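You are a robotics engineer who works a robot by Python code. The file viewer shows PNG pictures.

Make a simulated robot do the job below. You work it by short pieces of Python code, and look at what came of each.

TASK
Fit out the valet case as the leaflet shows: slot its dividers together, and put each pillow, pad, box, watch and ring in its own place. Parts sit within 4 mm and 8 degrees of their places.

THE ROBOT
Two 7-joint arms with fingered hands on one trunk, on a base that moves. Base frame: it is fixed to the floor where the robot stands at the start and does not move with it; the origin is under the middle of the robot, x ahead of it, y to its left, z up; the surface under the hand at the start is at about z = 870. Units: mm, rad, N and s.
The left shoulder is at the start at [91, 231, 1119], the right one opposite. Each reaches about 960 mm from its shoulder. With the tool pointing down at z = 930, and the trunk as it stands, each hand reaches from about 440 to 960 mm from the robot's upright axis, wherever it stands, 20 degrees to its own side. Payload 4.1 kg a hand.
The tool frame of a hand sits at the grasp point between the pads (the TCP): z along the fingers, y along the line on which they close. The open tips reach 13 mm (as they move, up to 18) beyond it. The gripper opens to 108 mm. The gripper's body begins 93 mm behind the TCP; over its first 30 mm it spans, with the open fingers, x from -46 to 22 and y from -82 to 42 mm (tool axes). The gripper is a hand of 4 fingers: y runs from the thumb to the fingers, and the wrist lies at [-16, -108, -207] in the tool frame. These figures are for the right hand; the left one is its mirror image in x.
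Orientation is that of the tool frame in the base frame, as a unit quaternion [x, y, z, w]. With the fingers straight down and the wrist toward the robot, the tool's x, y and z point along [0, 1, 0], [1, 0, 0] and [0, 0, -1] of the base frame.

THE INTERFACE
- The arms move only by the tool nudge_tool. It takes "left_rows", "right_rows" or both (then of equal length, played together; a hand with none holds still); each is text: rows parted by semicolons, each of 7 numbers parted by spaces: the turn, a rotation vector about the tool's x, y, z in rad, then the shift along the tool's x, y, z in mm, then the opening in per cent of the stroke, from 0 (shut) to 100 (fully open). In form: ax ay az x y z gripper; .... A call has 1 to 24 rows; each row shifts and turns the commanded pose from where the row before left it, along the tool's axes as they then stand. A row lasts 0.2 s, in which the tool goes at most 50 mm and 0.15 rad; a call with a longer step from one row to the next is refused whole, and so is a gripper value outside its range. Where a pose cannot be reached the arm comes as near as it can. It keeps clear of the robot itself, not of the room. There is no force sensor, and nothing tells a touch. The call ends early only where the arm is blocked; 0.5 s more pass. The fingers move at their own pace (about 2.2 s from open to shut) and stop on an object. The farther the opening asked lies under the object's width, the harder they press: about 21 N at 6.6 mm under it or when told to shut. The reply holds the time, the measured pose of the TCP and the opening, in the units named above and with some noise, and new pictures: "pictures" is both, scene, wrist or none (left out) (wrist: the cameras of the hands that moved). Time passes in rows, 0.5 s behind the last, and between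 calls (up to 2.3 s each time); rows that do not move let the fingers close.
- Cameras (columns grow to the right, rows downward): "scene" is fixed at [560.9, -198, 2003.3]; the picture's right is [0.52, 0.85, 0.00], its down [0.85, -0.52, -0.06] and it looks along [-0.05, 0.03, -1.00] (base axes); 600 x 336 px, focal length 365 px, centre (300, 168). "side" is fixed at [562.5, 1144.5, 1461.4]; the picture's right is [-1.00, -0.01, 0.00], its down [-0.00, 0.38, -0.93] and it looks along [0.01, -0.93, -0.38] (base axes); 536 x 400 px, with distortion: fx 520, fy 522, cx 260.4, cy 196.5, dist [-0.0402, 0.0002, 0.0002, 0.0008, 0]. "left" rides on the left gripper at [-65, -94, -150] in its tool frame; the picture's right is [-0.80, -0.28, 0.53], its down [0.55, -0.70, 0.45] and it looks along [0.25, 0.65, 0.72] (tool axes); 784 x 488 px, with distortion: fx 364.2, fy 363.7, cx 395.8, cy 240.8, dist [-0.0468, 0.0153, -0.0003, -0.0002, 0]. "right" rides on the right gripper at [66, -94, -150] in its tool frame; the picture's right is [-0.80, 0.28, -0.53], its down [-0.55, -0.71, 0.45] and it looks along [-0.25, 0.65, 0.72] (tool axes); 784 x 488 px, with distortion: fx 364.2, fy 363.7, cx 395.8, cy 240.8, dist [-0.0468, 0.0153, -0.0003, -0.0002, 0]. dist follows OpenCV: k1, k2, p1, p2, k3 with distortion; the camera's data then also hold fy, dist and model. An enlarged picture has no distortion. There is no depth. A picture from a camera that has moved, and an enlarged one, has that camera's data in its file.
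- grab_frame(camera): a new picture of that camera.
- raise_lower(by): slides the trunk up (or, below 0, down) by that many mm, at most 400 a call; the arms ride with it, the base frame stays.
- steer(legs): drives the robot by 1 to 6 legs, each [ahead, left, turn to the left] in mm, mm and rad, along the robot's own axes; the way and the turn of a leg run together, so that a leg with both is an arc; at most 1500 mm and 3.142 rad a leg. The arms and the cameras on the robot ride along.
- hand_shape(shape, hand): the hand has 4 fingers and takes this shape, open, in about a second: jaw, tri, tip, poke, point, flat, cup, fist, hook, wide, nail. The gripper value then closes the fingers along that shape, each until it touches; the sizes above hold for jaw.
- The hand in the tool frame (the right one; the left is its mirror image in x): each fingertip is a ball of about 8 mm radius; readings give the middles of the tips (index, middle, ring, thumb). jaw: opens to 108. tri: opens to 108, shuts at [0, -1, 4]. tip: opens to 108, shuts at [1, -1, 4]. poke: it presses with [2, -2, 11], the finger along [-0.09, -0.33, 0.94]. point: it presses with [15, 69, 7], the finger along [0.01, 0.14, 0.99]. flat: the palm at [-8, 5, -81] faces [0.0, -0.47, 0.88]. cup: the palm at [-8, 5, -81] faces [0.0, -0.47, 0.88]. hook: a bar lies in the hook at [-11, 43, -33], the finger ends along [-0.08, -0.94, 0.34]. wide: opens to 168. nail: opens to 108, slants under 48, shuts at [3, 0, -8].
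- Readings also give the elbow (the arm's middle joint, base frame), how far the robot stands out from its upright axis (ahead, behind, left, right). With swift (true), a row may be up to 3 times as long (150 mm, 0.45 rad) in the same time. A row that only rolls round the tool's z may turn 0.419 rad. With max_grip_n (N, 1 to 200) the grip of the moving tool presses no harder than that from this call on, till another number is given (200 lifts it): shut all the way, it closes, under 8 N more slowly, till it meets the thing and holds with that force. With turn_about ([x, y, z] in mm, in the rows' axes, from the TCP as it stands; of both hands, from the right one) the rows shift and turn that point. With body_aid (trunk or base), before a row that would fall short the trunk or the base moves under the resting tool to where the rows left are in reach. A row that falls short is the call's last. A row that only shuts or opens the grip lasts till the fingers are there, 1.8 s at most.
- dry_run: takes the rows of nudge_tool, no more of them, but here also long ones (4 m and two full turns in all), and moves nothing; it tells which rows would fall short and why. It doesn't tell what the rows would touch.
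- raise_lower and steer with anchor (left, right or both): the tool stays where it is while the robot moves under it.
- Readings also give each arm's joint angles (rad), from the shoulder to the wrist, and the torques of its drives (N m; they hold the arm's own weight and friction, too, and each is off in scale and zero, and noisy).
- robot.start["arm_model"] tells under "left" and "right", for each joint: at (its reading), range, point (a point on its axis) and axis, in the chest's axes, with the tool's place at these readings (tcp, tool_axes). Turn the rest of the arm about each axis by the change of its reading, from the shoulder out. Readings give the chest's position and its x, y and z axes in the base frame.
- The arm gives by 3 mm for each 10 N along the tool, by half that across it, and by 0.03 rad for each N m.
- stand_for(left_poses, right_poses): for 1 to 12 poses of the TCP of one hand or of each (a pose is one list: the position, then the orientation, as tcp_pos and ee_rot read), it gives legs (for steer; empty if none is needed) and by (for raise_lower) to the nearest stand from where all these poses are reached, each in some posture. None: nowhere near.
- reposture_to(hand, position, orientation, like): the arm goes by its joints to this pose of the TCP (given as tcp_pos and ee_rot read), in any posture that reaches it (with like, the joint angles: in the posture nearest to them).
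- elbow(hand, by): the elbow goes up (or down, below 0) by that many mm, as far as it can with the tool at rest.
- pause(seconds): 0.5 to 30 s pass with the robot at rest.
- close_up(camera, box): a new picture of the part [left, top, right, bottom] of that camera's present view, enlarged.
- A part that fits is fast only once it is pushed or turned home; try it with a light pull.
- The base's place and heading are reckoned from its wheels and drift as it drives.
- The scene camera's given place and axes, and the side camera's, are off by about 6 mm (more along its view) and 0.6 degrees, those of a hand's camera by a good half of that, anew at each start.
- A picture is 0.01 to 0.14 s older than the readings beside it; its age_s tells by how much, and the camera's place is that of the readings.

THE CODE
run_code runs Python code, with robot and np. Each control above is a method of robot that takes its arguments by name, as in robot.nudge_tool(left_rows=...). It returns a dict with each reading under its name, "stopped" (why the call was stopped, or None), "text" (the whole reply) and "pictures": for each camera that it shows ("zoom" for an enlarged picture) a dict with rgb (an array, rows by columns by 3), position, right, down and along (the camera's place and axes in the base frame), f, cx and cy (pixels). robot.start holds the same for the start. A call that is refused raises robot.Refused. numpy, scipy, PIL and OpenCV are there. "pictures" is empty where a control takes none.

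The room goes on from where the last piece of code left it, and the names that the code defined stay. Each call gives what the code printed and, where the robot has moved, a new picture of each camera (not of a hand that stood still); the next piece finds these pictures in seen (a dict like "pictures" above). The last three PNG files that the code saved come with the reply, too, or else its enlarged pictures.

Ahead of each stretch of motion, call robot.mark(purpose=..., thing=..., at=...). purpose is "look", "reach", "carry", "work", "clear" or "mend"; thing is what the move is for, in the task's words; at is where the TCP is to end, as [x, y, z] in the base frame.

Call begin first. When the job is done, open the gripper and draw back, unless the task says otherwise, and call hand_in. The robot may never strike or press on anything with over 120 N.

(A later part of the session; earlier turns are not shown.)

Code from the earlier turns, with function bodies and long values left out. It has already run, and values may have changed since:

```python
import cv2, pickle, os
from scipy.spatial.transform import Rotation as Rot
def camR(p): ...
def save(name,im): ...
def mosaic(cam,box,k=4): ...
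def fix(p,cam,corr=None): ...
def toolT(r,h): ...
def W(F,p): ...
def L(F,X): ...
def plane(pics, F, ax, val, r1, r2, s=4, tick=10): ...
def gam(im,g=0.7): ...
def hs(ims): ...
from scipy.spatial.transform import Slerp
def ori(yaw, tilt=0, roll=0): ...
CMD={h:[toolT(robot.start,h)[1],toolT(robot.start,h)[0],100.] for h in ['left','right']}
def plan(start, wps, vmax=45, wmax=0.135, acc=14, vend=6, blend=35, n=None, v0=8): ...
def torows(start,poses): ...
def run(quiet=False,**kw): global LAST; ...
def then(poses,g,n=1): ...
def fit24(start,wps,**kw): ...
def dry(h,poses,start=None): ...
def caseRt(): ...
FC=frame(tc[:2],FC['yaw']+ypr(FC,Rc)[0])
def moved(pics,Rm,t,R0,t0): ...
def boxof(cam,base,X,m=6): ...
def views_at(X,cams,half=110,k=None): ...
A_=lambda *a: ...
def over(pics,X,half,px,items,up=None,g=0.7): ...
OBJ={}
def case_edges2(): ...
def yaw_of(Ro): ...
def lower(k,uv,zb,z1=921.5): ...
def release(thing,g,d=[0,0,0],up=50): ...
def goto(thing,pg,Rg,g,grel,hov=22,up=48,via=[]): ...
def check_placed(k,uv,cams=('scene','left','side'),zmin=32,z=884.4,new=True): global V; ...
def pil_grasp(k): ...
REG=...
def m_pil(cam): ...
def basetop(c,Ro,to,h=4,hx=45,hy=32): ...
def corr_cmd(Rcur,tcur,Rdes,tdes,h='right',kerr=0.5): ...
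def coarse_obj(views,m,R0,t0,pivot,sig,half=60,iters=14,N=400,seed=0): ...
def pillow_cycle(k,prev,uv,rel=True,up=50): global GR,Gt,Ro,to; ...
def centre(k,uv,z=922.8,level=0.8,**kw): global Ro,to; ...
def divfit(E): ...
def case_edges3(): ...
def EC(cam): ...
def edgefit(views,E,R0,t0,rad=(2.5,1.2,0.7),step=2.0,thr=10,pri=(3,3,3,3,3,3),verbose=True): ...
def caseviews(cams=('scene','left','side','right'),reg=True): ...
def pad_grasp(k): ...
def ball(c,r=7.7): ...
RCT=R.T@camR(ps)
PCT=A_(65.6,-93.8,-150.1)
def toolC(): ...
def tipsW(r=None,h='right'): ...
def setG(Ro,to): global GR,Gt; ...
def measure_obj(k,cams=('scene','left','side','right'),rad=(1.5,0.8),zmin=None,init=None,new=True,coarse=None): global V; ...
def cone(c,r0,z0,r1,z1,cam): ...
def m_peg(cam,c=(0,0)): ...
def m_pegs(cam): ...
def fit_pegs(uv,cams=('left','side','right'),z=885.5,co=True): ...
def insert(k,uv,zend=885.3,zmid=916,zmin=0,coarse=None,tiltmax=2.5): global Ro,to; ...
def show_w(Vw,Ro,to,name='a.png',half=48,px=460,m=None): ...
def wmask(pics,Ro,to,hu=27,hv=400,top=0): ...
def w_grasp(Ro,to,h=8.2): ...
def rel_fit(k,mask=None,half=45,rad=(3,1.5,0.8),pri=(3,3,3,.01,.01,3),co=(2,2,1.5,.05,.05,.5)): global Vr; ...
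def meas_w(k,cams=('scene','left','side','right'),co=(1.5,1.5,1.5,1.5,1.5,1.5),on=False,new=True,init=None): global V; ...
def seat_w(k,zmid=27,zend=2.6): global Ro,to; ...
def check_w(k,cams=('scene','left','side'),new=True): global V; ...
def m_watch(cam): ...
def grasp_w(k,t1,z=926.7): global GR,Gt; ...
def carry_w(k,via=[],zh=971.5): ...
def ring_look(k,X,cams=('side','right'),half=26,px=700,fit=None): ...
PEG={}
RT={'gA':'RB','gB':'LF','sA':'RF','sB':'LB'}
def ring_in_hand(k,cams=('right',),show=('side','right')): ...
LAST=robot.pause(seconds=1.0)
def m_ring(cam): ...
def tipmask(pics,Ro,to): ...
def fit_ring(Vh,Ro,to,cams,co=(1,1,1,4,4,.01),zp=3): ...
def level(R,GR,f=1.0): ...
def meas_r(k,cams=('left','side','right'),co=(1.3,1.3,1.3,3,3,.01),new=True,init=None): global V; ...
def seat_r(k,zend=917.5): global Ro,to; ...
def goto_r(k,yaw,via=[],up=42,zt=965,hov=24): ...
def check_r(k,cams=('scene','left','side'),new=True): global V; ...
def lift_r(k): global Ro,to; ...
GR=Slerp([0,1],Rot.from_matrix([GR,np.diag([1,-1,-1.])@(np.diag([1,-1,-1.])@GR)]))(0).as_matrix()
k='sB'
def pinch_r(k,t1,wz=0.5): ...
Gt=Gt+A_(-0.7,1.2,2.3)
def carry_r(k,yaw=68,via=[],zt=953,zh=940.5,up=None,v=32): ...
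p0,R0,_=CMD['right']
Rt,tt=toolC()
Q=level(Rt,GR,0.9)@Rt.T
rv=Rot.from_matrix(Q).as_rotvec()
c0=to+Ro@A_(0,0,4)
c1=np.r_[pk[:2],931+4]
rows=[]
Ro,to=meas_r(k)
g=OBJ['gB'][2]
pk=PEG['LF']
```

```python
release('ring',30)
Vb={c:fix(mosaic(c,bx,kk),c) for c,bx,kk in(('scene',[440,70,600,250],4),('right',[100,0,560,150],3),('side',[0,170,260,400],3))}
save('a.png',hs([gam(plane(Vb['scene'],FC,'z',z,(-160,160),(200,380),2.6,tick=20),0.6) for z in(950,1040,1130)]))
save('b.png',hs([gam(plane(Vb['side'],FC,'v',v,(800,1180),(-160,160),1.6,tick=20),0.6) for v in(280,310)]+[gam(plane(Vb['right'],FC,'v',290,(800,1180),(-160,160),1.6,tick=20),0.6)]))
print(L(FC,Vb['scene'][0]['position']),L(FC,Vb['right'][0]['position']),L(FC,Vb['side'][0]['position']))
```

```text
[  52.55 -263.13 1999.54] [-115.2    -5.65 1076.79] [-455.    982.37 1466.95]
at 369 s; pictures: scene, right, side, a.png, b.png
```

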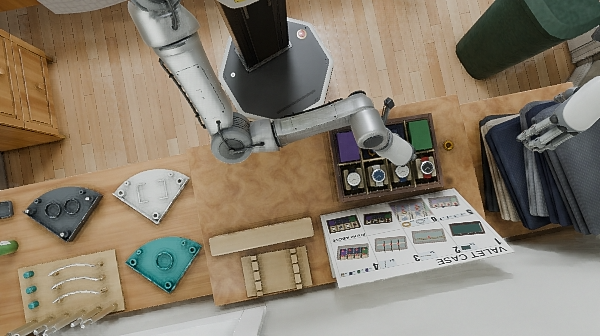

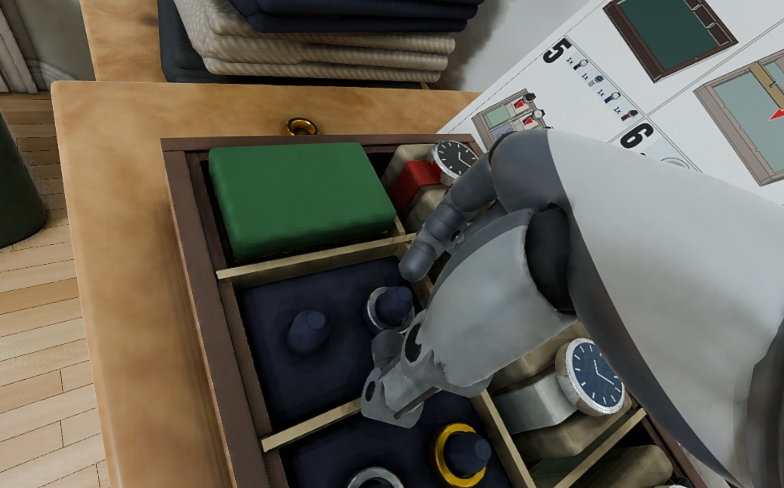

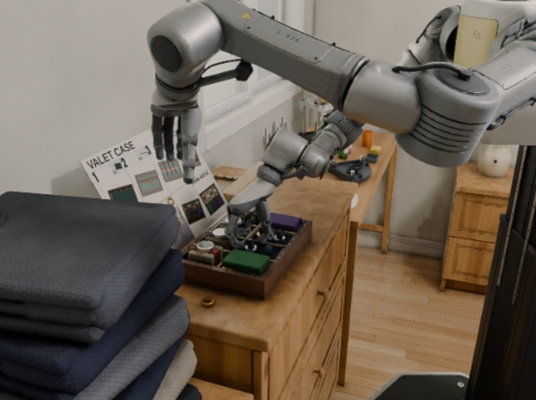

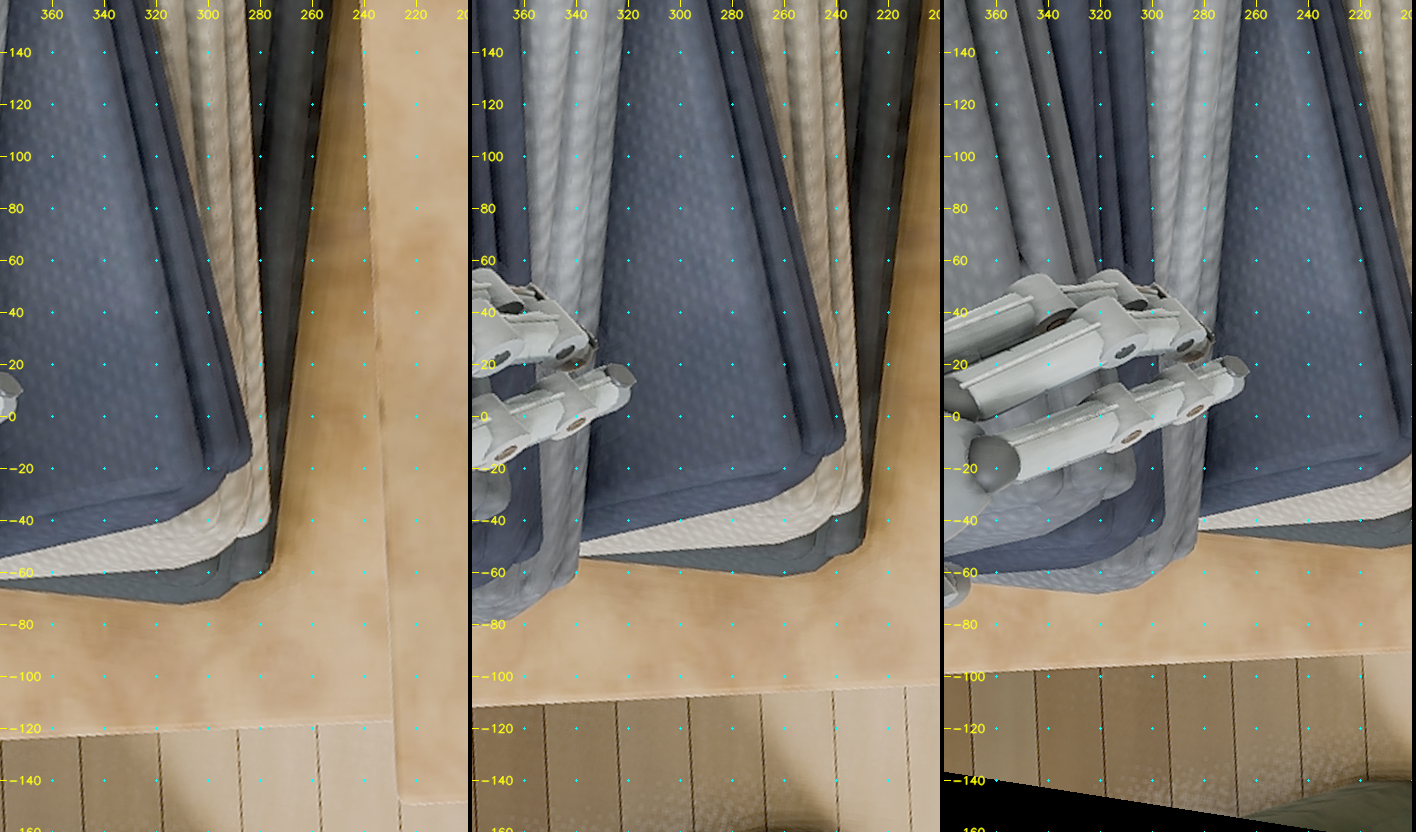

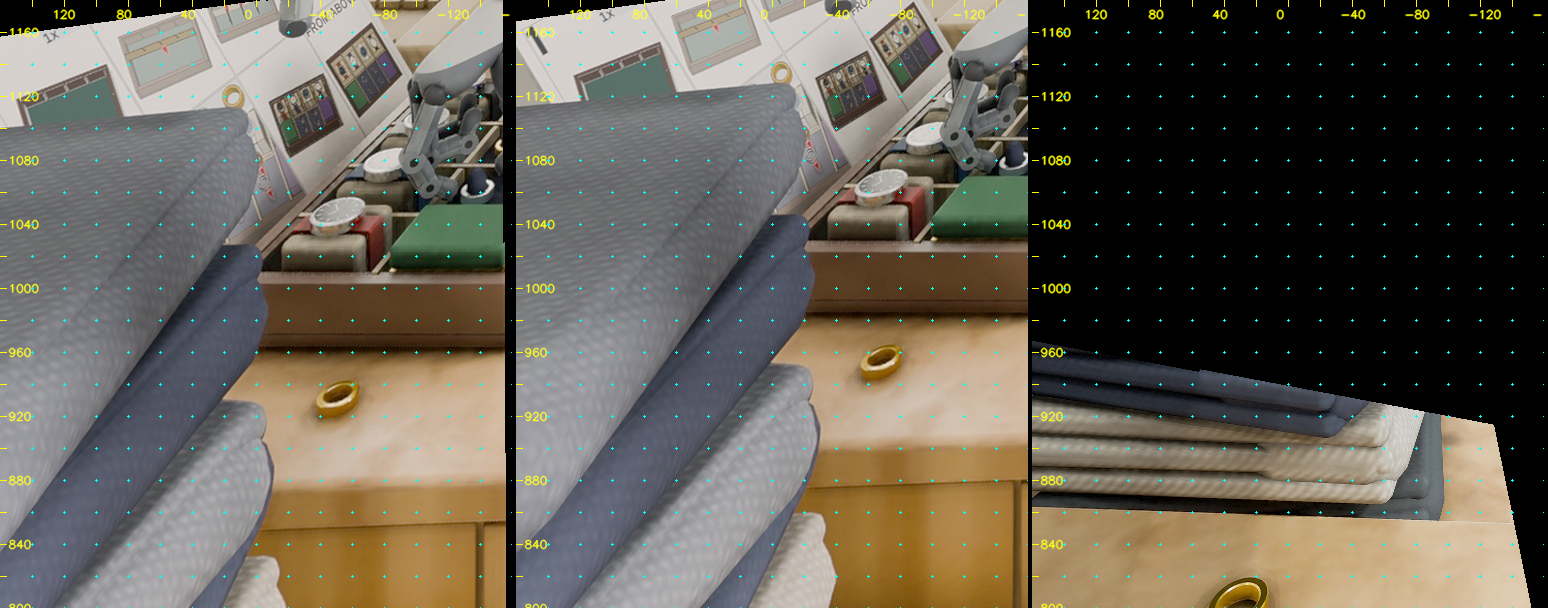

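```python
pl_=robot.start['pictures']['left']; Rs,ts=toolT(robot.start,'left'); RCTL=Rs.T@camR(pl_); print(Rs.T@(pl_['position']-ts))
PCTL=A_(-65.2,-93.8,-150.1)
k='gB'; g=OBJ[k][2]; Rg=ori(-22); ph=g+[0,0,26]-Rg@[-1.5,-0.5,0]
robot.mark(purpose='reach',thing='ring',at=[ph[0],ph[1],873])
p0,R0,_=CMD['right']; pP=W(FC,[-30,-195,1030]); RPk=ori(45)
prL=plan(CMD['left'],[(np.r_[ph[:2],1140],Rg,33,30),(ph+[0,0,45],Rg,33,32),(ph,Rg,33,13)],acc=7,vend=2,v0=4,blend=[45,0])
prR=plan(CMD['right'],[(p0+[0,0,55],R0,30,20),(pP,RPk,100,36)],acc=8,vend=3,v0=5,blend=[22])
print(len(prL),len(prR),dry('left',prL),dry('right',prR))
n=max(len(prL),len(prR)); pad=lambda p:p+[p[-1]]*(n-len(p))
d=robot.dry_run(left_rows=torows(CMD['left'],pad(prL)),right_rows=torows(CMD['right'],pad(prR)))['text']; print(d); assert 'every row' in d and n<=24
LAST=robot.hand_shape(shape='nail',hand='left'); CMD['left'][2]=100
run(left=prL,right=prR)
```

```text
[ -65.29  -94.14 -151.29]
22 13 every row is in reach every row is in reach
every row is in reach
left fingertips at the last pose, as now bent (base frame): [[735.0, 232.0, 895.0], [743.0, 249.0, 895.0], [750.0, 266.0, 899.0], [628.0, 292.0, 897.0]]
right fingertips at the last pose, as now bent (base frame): [[525.0, -82.0, 1035.0], [512.0, -109.0, 1080.0], [522.0, -125.0, 1089.0], [492.0, -117.0, 1037.0]]
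left t 376.2 tcp [681.2 262.8 899.4] err [-1.   -2.36  2.4 ] rot err deg [-0.06 -0.32  0.4 ] w 36.3 stopped None
   tips [[-1.3, 25.9, -7.9], [9.2, -3.8, -50.8], [27.5, -7.2, -60.7], [0.9, -26.1, -8.4]] q [0.604, 0.855, -0.92, 1.66, 0.667, -0.834, 0.571] elbow [290.9, 489.8, 1153.2] tau [18.16, 12.05, 9.95, 3.99, -1.12, 0.65, 0.03] chest z 1351.9
right t 376.2 tcp [ 509.6  -99.6 1026.8] err [ 0.21  0.36 -3.2 ] rot err deg [0.45 0.19 0.08] w 100.0 stopped None
   tips [[0.4, 61.2, 3.0], [-9.0, -4.2, -50.9], [-27.5, -7.5, -59.8], [-6.8, -61.2, 2.3]] q [0.672, 0.904, -0.998, 2.344, 0.668, -1.185, 0.675] elbow [301.8, -496.5, 1178.3] tau [13.73, 6.73, 8.77, 5.66, -1.23, 0.93, 0.13] chest z 1351.9
at 377 s; pictures: scene, right, left, side
```

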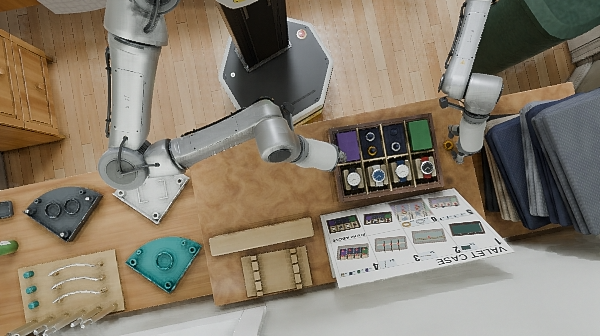

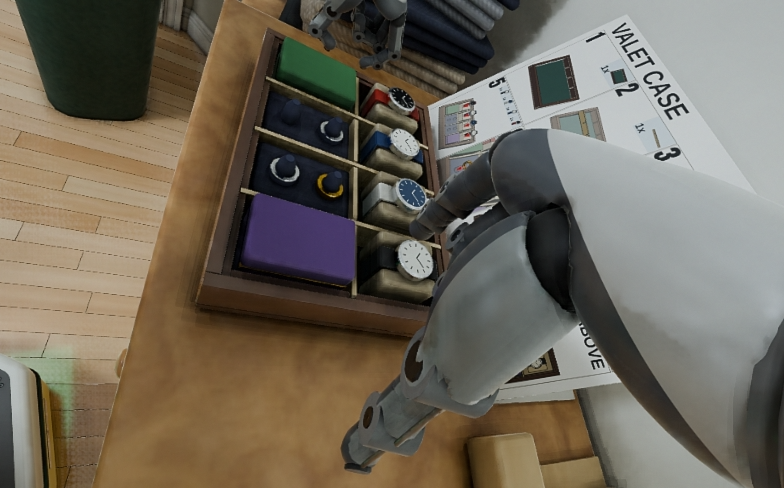

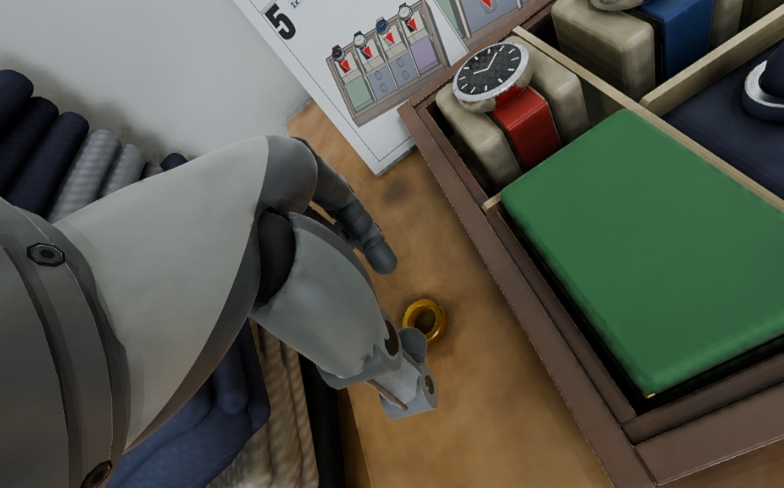

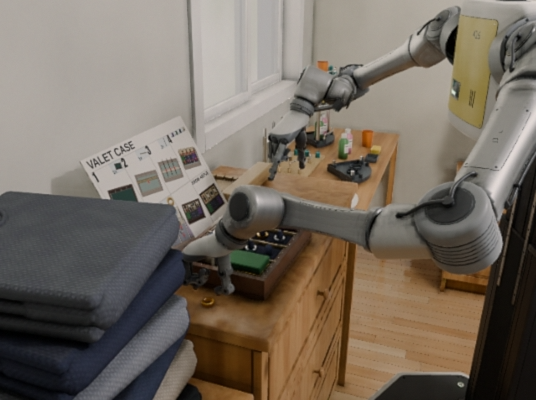

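```python
HH='left'
def toolC(h=None):
    h=h or HH; p=robot.grab_frame(camera=h)['pictures'][h]; Rt=camR(p)@(RCT if h=='right' else RCTL).T; return Rt,np.array(p['position'])-Rt@(PCT if h=='right' else PCTL)
def tipsW():
    R,t=toolC(); return t+np.array(LAST[HH+'_fingertips'])@R.T
def look_L(X,co=(1.5,1.5,.8,.01,.01,.01),pri=(3,3,1,.01,.01,.01),Ro=None):
    Vh=views_at(X,('left','side','scene'),half=35); Ro=FC['R'] if Ro is None else Ro; to=X.copy(); vw=[(Vh['left'],tipmask(Vh['left'],Ro,to))]
    Ro,to=coarse_obj(vw,m_ring,Ro,to,(0,0,5),co,half=25); vw=[(Vh['left'],tipmask(Vh['left'],Ro,to))]
    Ro,to=edgefit(vw,m_ring,Ro,to,rad=(1,0.6,0.4),step=1.0,pri=pri); Rt,tt=toolC(); T=tipsW()
    print('shift',(to-X)@FC['R'],'in tool',Rt.T@(to-tt),'axis',np.degrees(Rt.T@Ro[:,2])[:2],'arm err',Rt.T@(tt-CMD['left'][0]))
    save('a.png',hs([over(Vh[c],to+[0,0,14],38,560,[(m_ring,Ro,to,(255,0,0)),ball(T[0]),ball(T[3])],up=FC['R'][:,0] if c=='scene' else [0,0,1],g=0.6) for c in Vh])); return Ro,to
R1,t1=look_L(OBJ[k][2])
```

```text
coarse [-0.3  -1.1   0.32 -0.    0.   -0.  ] 6.9
edgefit [(93, 0.06)] moved [ 0.37  0.21 -0.54  0.    0.    0.  ]
shift [-0.05 -0.76 -0.22] in tool [ 0.9  -1.1  28.64] axis [0.07 0.03] arm err [-3.19  0.53 -2.42]
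at 386 s; pictures: a.png
```

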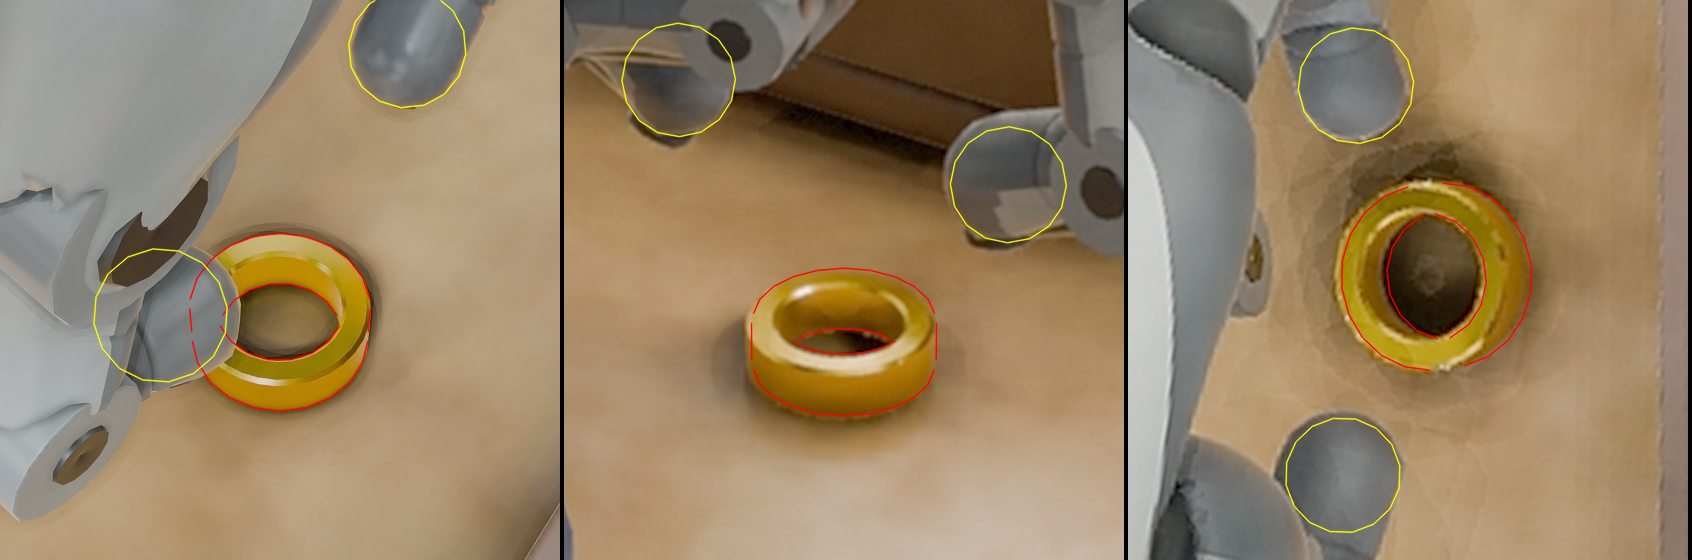

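```python
p0,R0,_=CMD['left']; pg=p0+R0@A_(1.8,-0.4,0); pg[2]=870.4
r=run(left=then(plan(CMD['left'],[(pg,R0,33,9)],acc=4,vend=1.5,v0=4),0),max_grip_n=5)
R1,t1=look_L(OBJ[k][2]); setG(R1,t1)
```

```text
left t 391.1 tcp [682.3 264.2 873.6] err [-0.21 -2.78  3.2 ] rot err deg [-0.06 -0.32  0.4 ] w 19.6 stopped None
   tips [[-2.1, 15.9, -8.1], [8.5, -4.4, -56.5], [26.8, -7.4, -65.0], [0.0, -19.3, -9.2]] q [0.586, 0.822, -0.929, 1.597, 0.648, -0.789, 0.55] elbow [288.0, 479.2, 1142.3] tau [17.09, 12.2, 8.47, 3.27, -0.9, 0.59, -0.05] chest z 1352.0
coarse [ 1.77 -0.62  0.11  0.    0.01  0.  ] 4.6
edgefit [(59, 0.05)] moved [ 0.1   0.17 -0.01  0.    0.    0.  ]
shift [ 1.8  -0.43  0.1 ] in tool [-1.22 -0.6   2.82] axis [0.03 0.12] arm err [-2.53  2.28 -3.52]
at 403 s; pictures: scene, left, side, a.png
```

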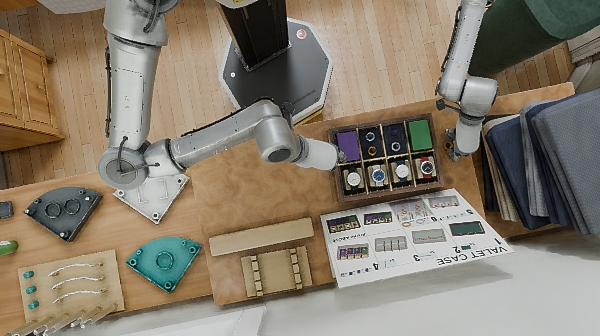

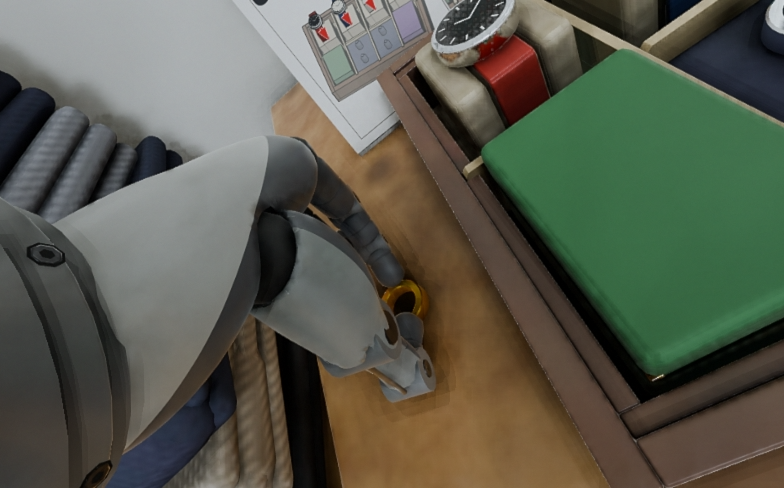

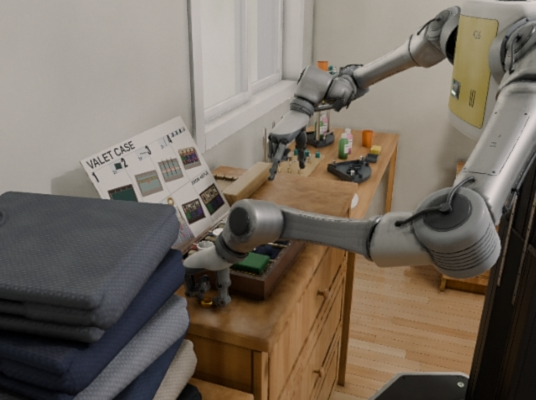

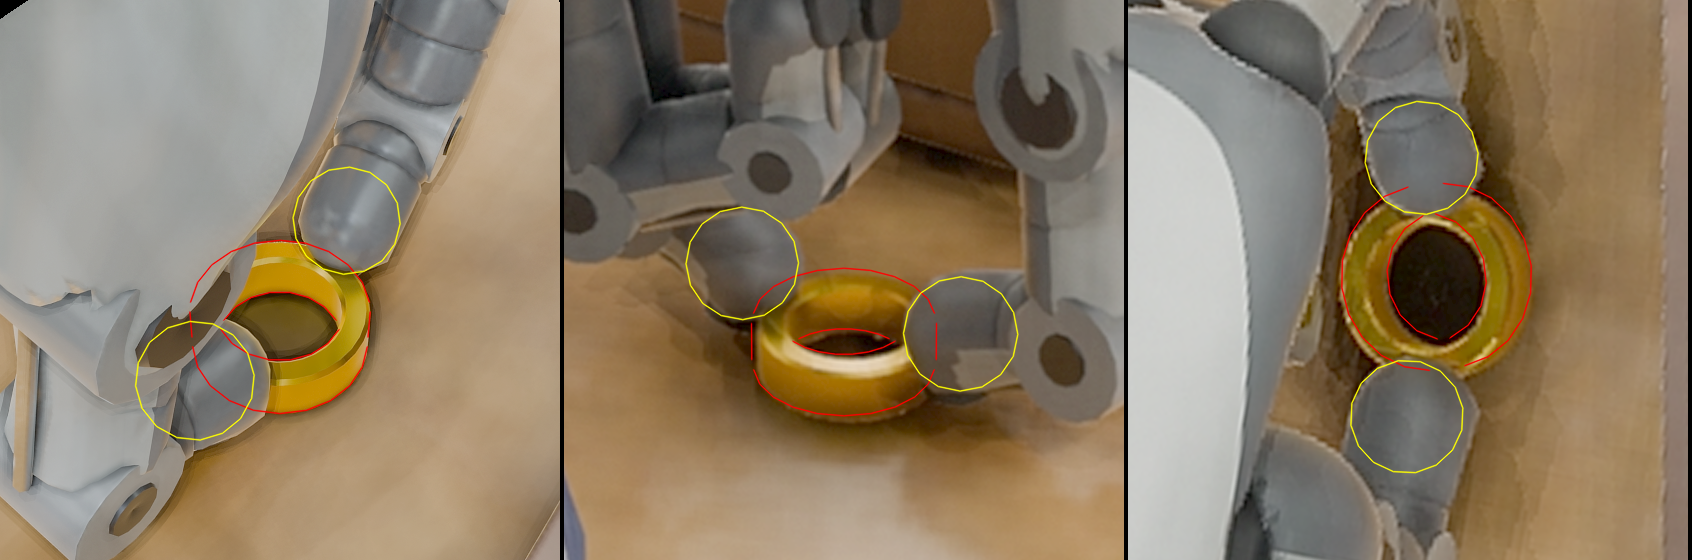

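```python
fr=[]
for c in('left','right','scene','left','right','scene'):
    r=robot.grab_frame(camera=c); p=r['pictures'][c]; fr.append(p['rgb'].astype(np.float32)); print(c,r.get('t'),r['taken'],p['position'],np.round(p['along'],4))
def df(a,b): 
    d=np.abs(cv2.GaussianBlur(a-b,(0,0),1.0)).max(2); return cv2.cvtColor(np.clip(d*8,0,255).astype(np.uint8),cv2.COLOR_GRAY2RGB)
save('a.png',hs([df(fr[0],fr[3]),df(fr[1],fr[4])])); save('b.png',df(fr[2],fr[5]))
```

```text
left None  [ 572.2  237.9 1024. ] [ 0.7  -0.01 -0.72]
right None  [ 399.3 -122.9 1176.3] [ 0.63  0.29 -0.72]
scene None  [ 560.9 -198.  2003.3] [-0.05  0.03 -1.  ]
left None  [ 572.2  237.9 1024. ] [ 0.7  -0.01 -0.72]
right None  [ 399.3 -122.9 1176.3] [ 0.63  0.29 -0.72]
scene None  [ 560.9 -198.  2003.3] [-0.05  0.03 -1.  ]
at 407 s; pictures: a.png, b.png
```

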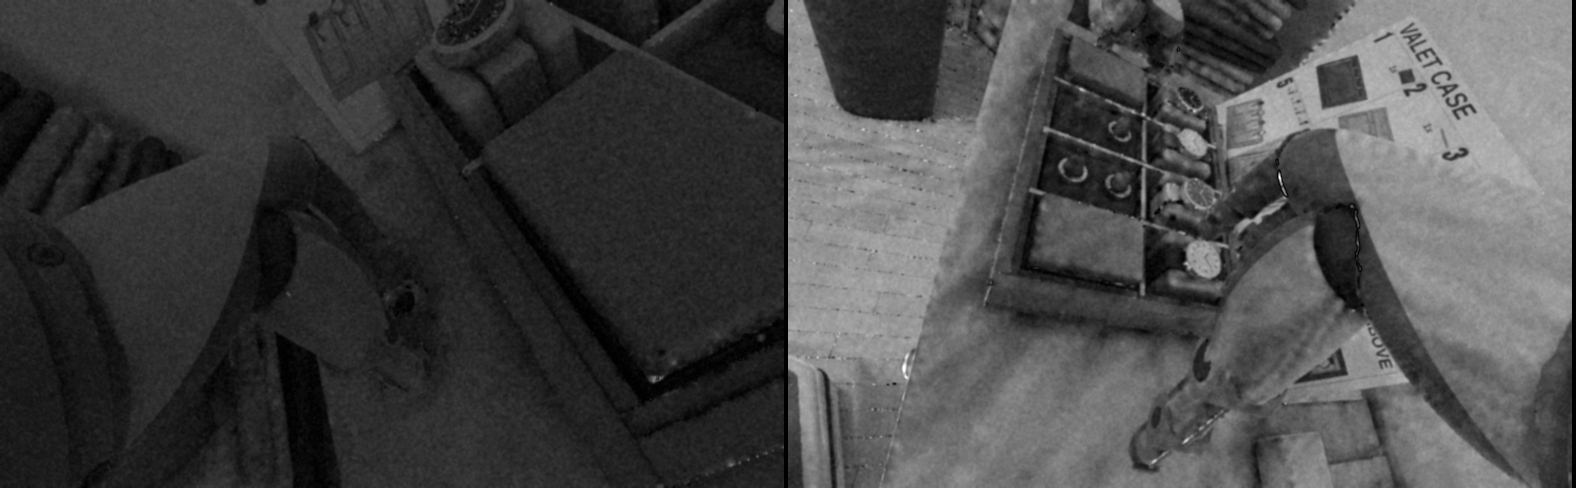

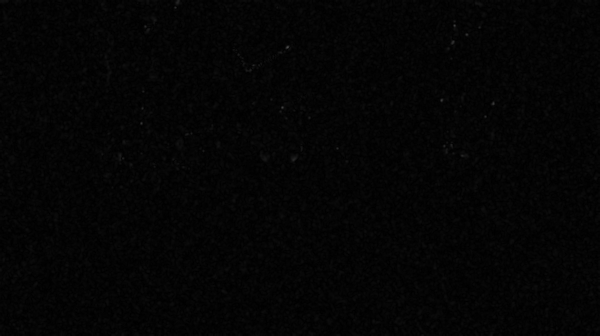

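```python
p0,R0,_=CMD['left']; robot.mark(purpose='carry',thing='ring',at=[*PEG['LF'][:2],922])
run(left=[[p0+[0,0,z],R0,0] for z in(3,9,16)])
def one(c,X,kk=6):
    b=robot.grab_frame(camera=c)['pictures'][c]; u=boxof(c,b,np.array([X+[1,1,1],X-[1,1,1]])); cx,cy=(u[0]+u[2])/2,(u[1]+u[3])/2
    return fix(mosaic(c,[cx-1,cy-1,cx+1,cy+1],kk),c)
Rt,tt=toolC(); Ro,to=Rt@GR,tt+Rt@Gt; Vh={'left':one('left',to+[0,0,4]),'side':one('side',to)}
Ro,to=fit_ring(Vh,Ro,to,('left',),co=(1,1,1.5,7,7,.01)); setG(Ro,to)
print('in tool',Gt,'axis in tool',np.degrees(GR[:2,2]))
save('a.png',hs([over(Vh[c],to+[0,0,5],24,600,[(m_ring,Ro,to,(255,0,0))],up=[0,0,1],g=0.6) for c in Vh]))
```

```text
left t 408.7 tcp [681.4 265.  888.9] err [-1.11 -1.98  2.5 ] rot err deg [-0.06 -0.32  0.4 ] w 19.1 stopped None
   tips [[-2.1, 15.9, -8.1], [8.6, -3.1, -58.3], [26.4, -6.1, -68.1], [-1.9, -18.1, -9.0]] q [0.593, 0.843, -0.92, 1.637, 0.658, -0.819, 0.56] elbow [293.0, 487.5, 1150.0] tau [17.97, 13.02, 9.76, 4.17, -1.3, 0.69, 0.03] chest z 1351.9
coarse [-0.24 -1.01 -1.56 10.23  2.87  0.  ] 4.4
edgefit [(50, 0.04)] moved [ 0.27  0.19 -0.32 -0.56 -0.86  0.  ]
in tool [-0.88 -0.86  4.5 ] axis in tool [-10.06   2.3 ]
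at 413 s; pictures: scene, left, side, a.png
```

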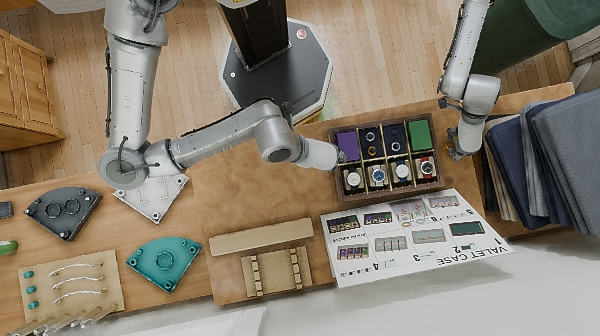

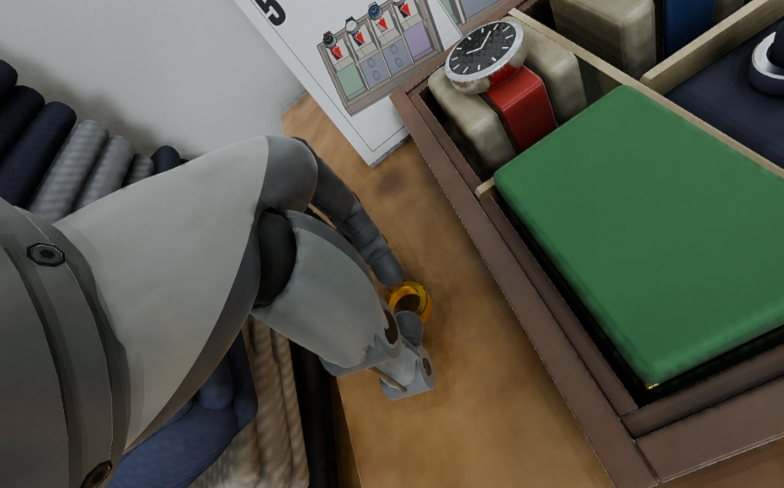

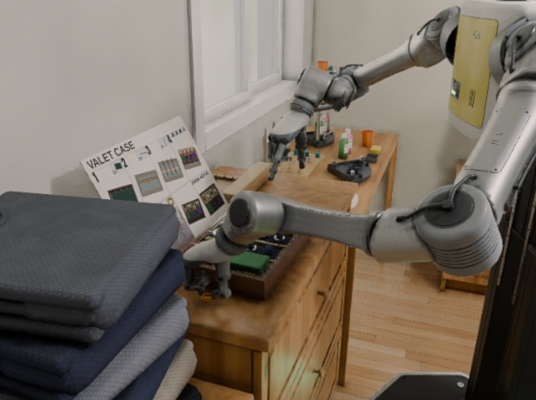

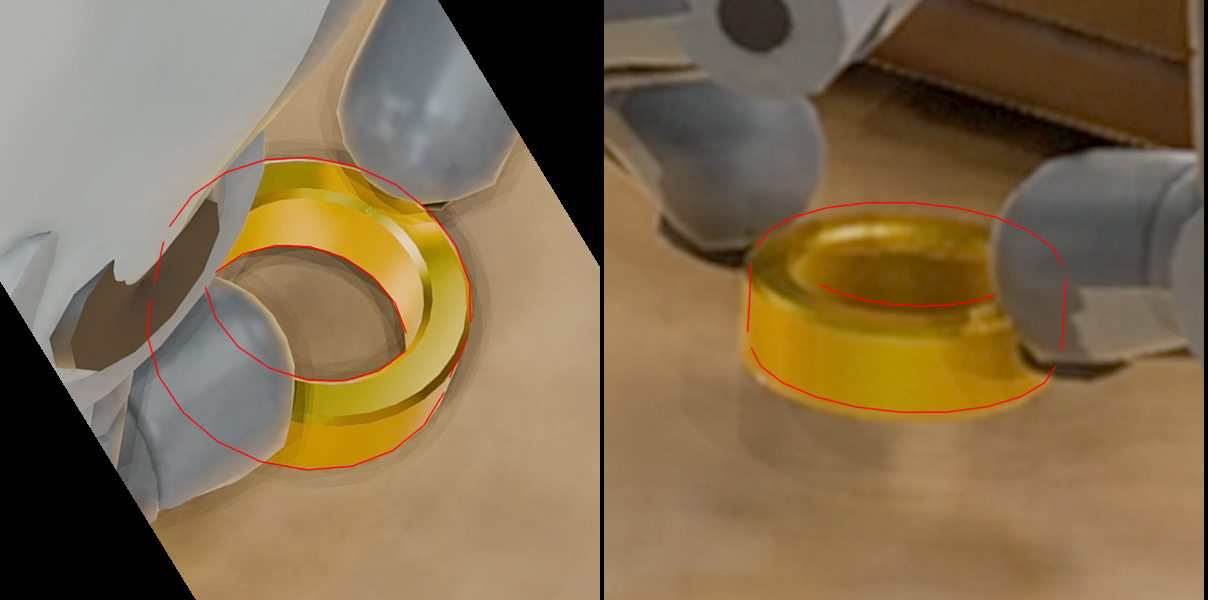

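```python
Gt=Gt+A_(0.3,0.3,0.6); pk=PEG['LF']; RH=level(ori(-59),GR); pH=np.r_[pk[:2],940.5]-RH@Gt; p0,R0,_=CMD['left']
pH=pH-np.array([-0.8,-2.0,2.5])*0.7
robot.mark(purpose='carry',thing='ring',at=(pH+[0,0,-23]).tolist())
pr=fit24(CMD['left'],[(np.r_[p0[:2],pH[2]+18],R0,0,16),(pH+[0,0,15],RH,0,28),(pH,RH,0,7)],acc=5,vend=2,v0=4,blend=[24,12])
d=dry('left',pr+[[pH-[0,0,26],RH,0]]); print(len(pr),d); assert 'every row' in d
run(left=pr)
def near_views(X,cams=('left','right')):
    out={}
    for c in cams:
        pics=one(c,X,{'left':2.2,'right':4,'side':6,'scene':6}[c])
        if c in REG: pics=moved(pics,*REG[c],*caseRt())
        else:
            print(c,end=' '); Rm,t=edgefit([(pics,None)],EC,*caseRt(),rad=(3.5,2,1.0,0.6),pri=(1.5,1.5,1.5,.01,.01,.01),thr=14); pics=moved(pics,Rm,t,*caseRt())
        out[c]=pics
    return out
V=near_views(pk+[0,0,50]); CMD_=CMD
def meas_rL(co=(1.5,1.5,1.5,3,3,.01),init=None):
    Rt,tt=toolC(); Ro,to=init or (Rt@GR,tt+Rt@Gt); cams=tuple(V)
    Ro,to=fit_ring(V,Ro,to,cams,co); setG(Ro,to)
    print(k,'from peg',(to-pk*[1,1,0])@FC['R'],'axis',np.degrees(Ro[:,2]@FC['R'])[:2],'in tool',Gt,np.degrees(GR[:2,2]),'arm err',(tt-CMD['left'][0])@FC['R'])
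    save('a.png',hs([over(V[c],to,40,700,[(m_ring,Ro,to,(255,0,0)),(m_peg,FC['R'],pk,(0,255,0)),(m_peg,FC['R'],PEG['LB'],(0,255,0)),(EC,*caseRt(),(0,255,255))],up=[0,0,1],g=0.6) for c in cams])); return Ro,to
Ro,to=meas_rL()
```

```text
19 every row is in reach
left t 418.2 tcp [561.3 127.3 945.6] err [ 0.11 -1.66  1.91] rot err deg [-0.03  0.03 -0.14] w 18.6 stopped None
   tips [[-2.1, 15.9, -8.1], [9.7, -3.4, -58.3], [27.3, -7.1, -65.5], [-1.9, -18.1, -9.0]] q [0.705, 0.923, -1.025, 1.963, 1.206, -0.806, 0.059] elbow [308.2, 501.9, 1187.3] tau [17.4, 10.74, 10.25, 3.64, -0.96, 0.81, 0.07] chest z 1351.6
left edgefit [(271, 0.08)] moved [-0.09 -0.48  0.73  0.    0.    0.  ]
right edgefit [(381, 0.07)] moved [ 0.07 -0.19  1.87  0.    0.    0.  ]
coarse [ 0.22 -0.25 -1.63 11.06  1.1   0.  ] 9.7
edgefit [(62, 0.13), (79, 0.07)] moved [ 0.43  0.27 -0.29 -0.99 -4.74  0.  ]
gB from peg [  2.82  -0.28 938.7 ] axis [-8.36 -9.97] in tool [ 0.94 -0.51  6.7 ] [-22.6    1.34] arm err [ 2.03 -2.7   1.79]
at 424 s; pictures: scene, left, side, a.png
```

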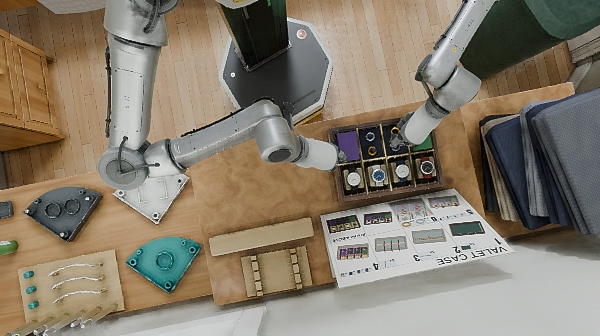

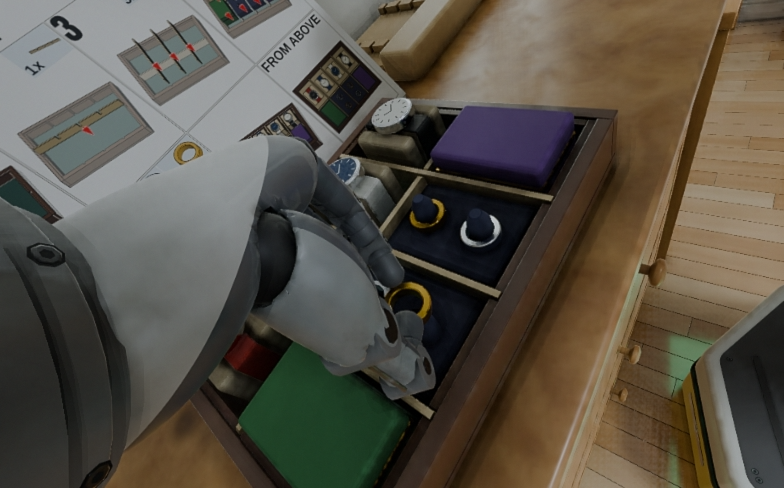

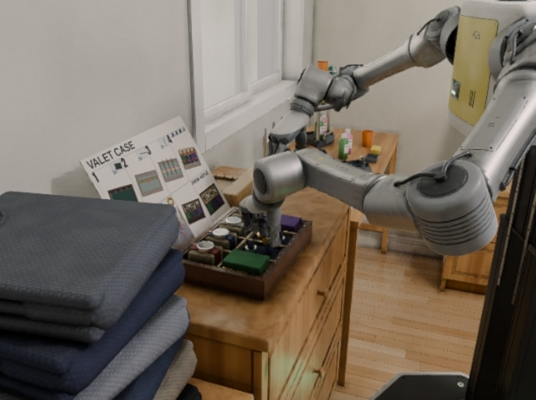

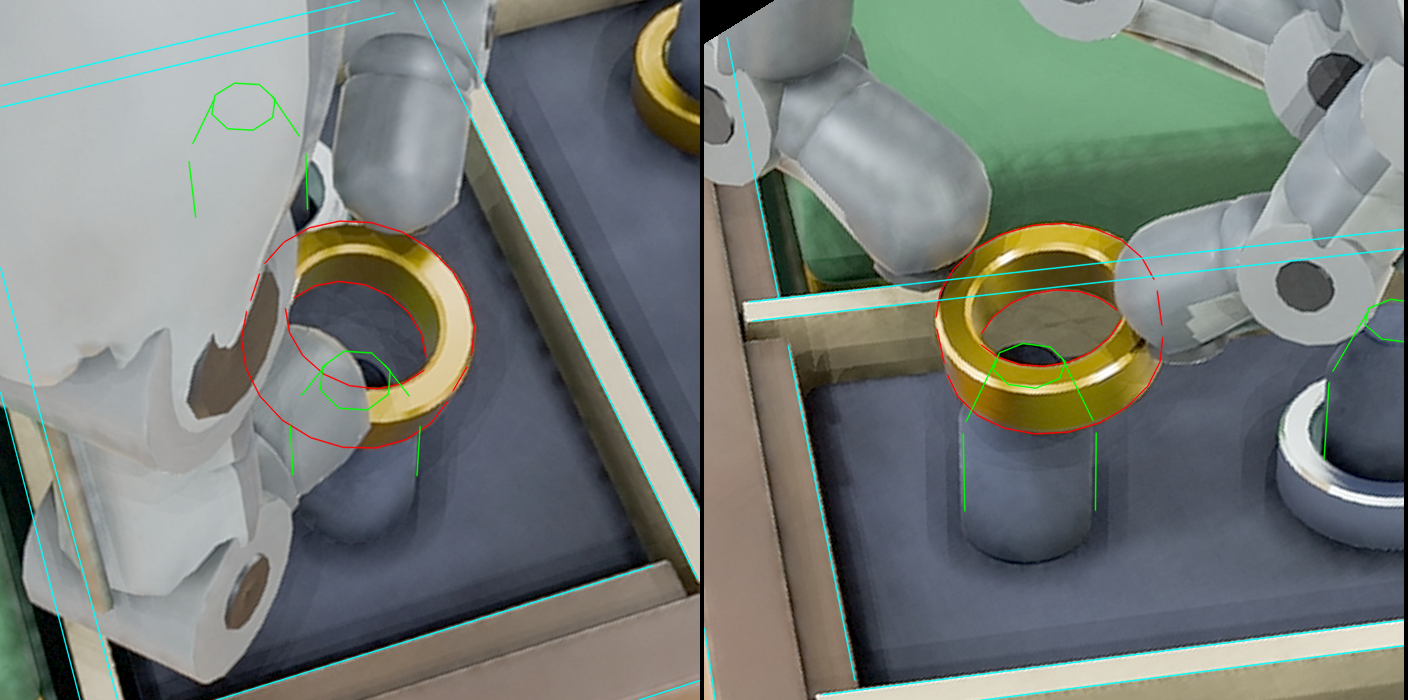

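```python
p0,R0,_=CMD['left']; a=Ro[:,2]; w=np.cross(a,[0,0,1.]); rv=w/np.linalg.norm(w)*np.radians(9.5)+A_(0,0,np.radians(2.5))
c0=to+Ro@A_(0,0,4); c1=np.r_[pk[:2],931+4]+FC['R']@A_(-0.3,0,0); rows=[]
for f,fz in((0.25,0.08),(0.6,0.3),(0.85,0.62),(1,1)):
    Qf=Rot.from_rotvec(rv*f).as_matrix(); c=c0+(c1-c0)*A_(min(1,f*1.6),min(1,f*1.6),fz); rows.append([Qf@(p0-c0)+c,Qf@R0,0])
rows+=[[rows[3][0]-[0,0,z],rows[3][1],0] for z in(3,6,8.5,10.5,11.5)]
d=dry('left',rows); print(d); assert 'every row' in d
run(left=rows)
V=near_views(pk+[0,0,42]); Ro,to=meas_rL(co=(1.5,1.5,2,5,5,.01))
```

```text
every row is in reach
left t 429.1 tcp [559.7 128.1 929.8] err [ 0.51 -2.81  5.53] rot err deg [-0.32 -0.22 -0.07] w 7.2 stopped None
   tips [[-2.9, 10.1, -7.3], [9.4, -3.5, -56.3], [27.0, -7.6, -63.6], [-1.0, -13.3, -8.7]] q [0.714, 0.904, -1.019, 1.85, 1.435, -0.791, -0.033] elbow [315.6, 495.0, 1188.6] tau [14.24, 9.47, 6.71, 2.03, -0.48, 0.08, -0.07] chest z 1353.6
left edgefit [(236, 0.07)] moved [-0.25 -0.69  0.57  0.    0.    0.  ]
right edgefit [(395, 0.06)] moved [-0.74  0.18  0.82  0.    0.    0.  ]
coarse [ 0.49  0.34 -2.62  3.75 -1.75  0.  ] 3.6
edgefit [(32, 0.14), (36, 0.15)] moved [-0.38  0.36  0.24  2.62  3.02  0.  ]
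gB from peg [  0.2    0.12 921.4 ] axis [-3.72 -5.75] in tool [ 2.38 -0.43  8.65] [-25.42   1.73] arm err [ 2.14 -2.96  6.09]
at 436 s; pictures: scene, left, side, a.png
```

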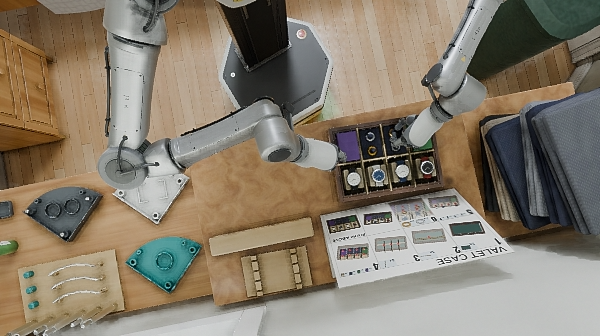

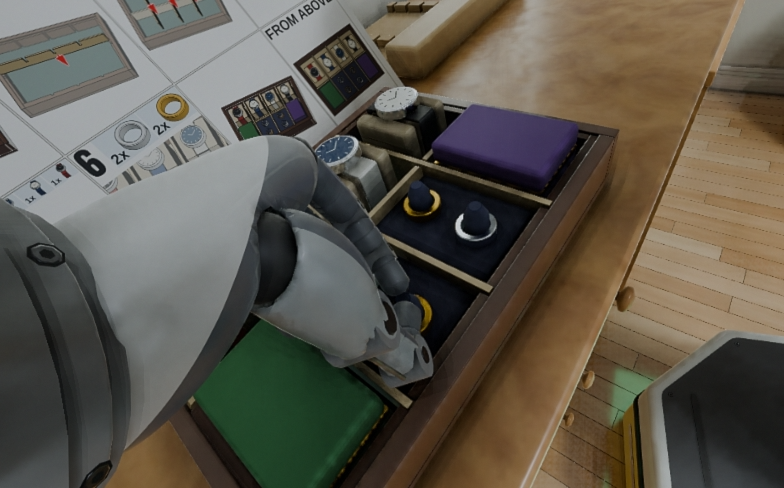

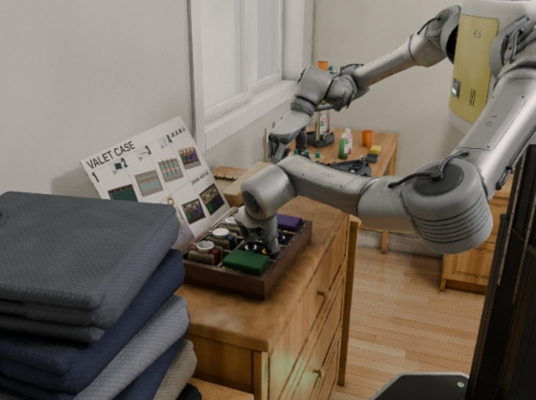

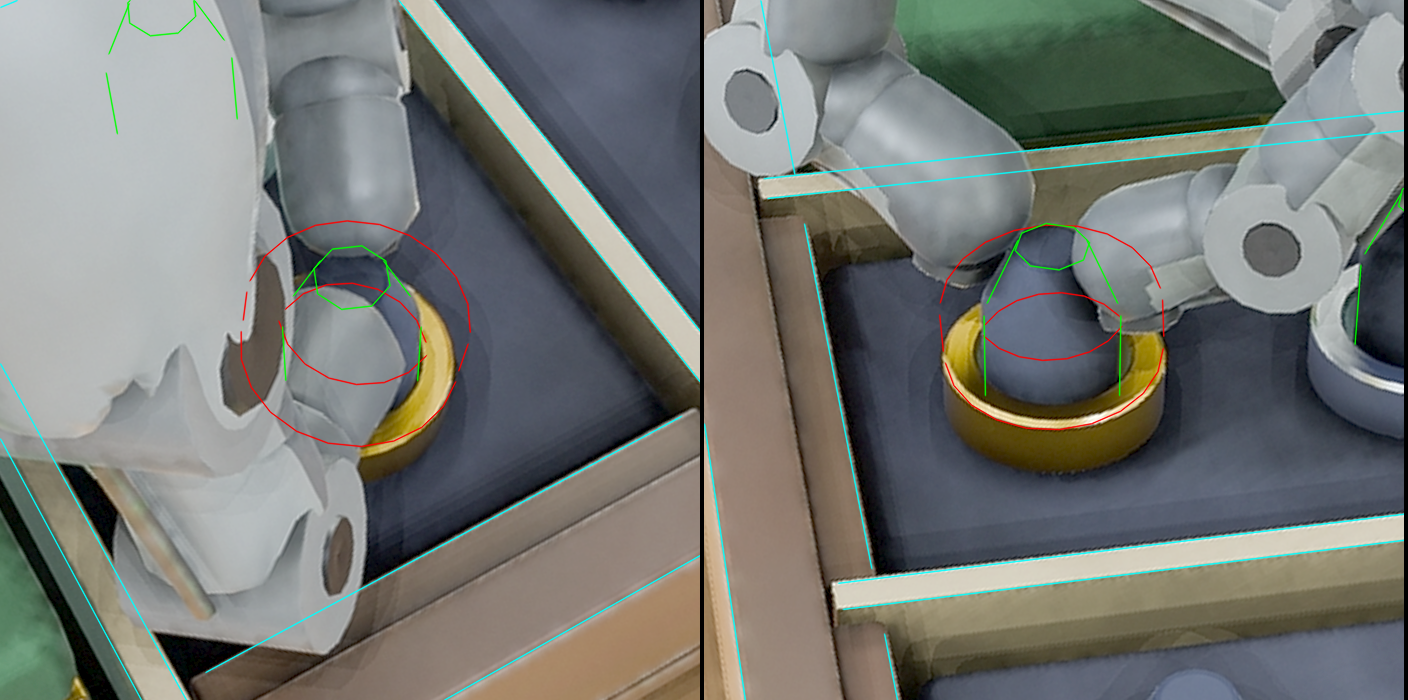

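```python
p0,R0,_=CMD['left']; pP=W(FC,[-75,175,1065]); RPl=ori(-55)
robot.mark(purpose='clear',thing='ring',at=pP.tolist())
p1=p0+[0,0,3.5]
pr=[[p1,R0,27],[p1,R0,27],[p1,R0,27],[p1+[0,0,1],R0,27]]+plan([p1+[0,0,1],R0],[(p1+[0,0,60],R0,27,18),(pP,RPl,100,30)],acc=6,vend=3,v0=3,blend=[20])
d=dry('left',pr); print(len(pr),d); assert 'every row' in d
run(left=pr)
```

```text
17 every row is in reach
left t 440.7 tcp [ 607.8  258.3 1066.6] err [-0.51 -1.1   1.6 ] rot err deg [-0.29 -0.21  0.02] w 103.4 stopped None
   tips [[-0.6, 60.2, 3.9], [8.6, -3.0, -51.0], [26.4, -7.3, -60.6], [7.1, -60.8, 2.3]] q [0.801, 1.223, -0.885, 2.032, 1.393, -0.89, -0.042] elbow [278.5, 563.5, 1292.6] tau [17.43, 13.44, 10.91, 0.89, -0.9, 0.71, -0.05] chest z 1353.6
at 441 s; pictures: scene, left, side
```

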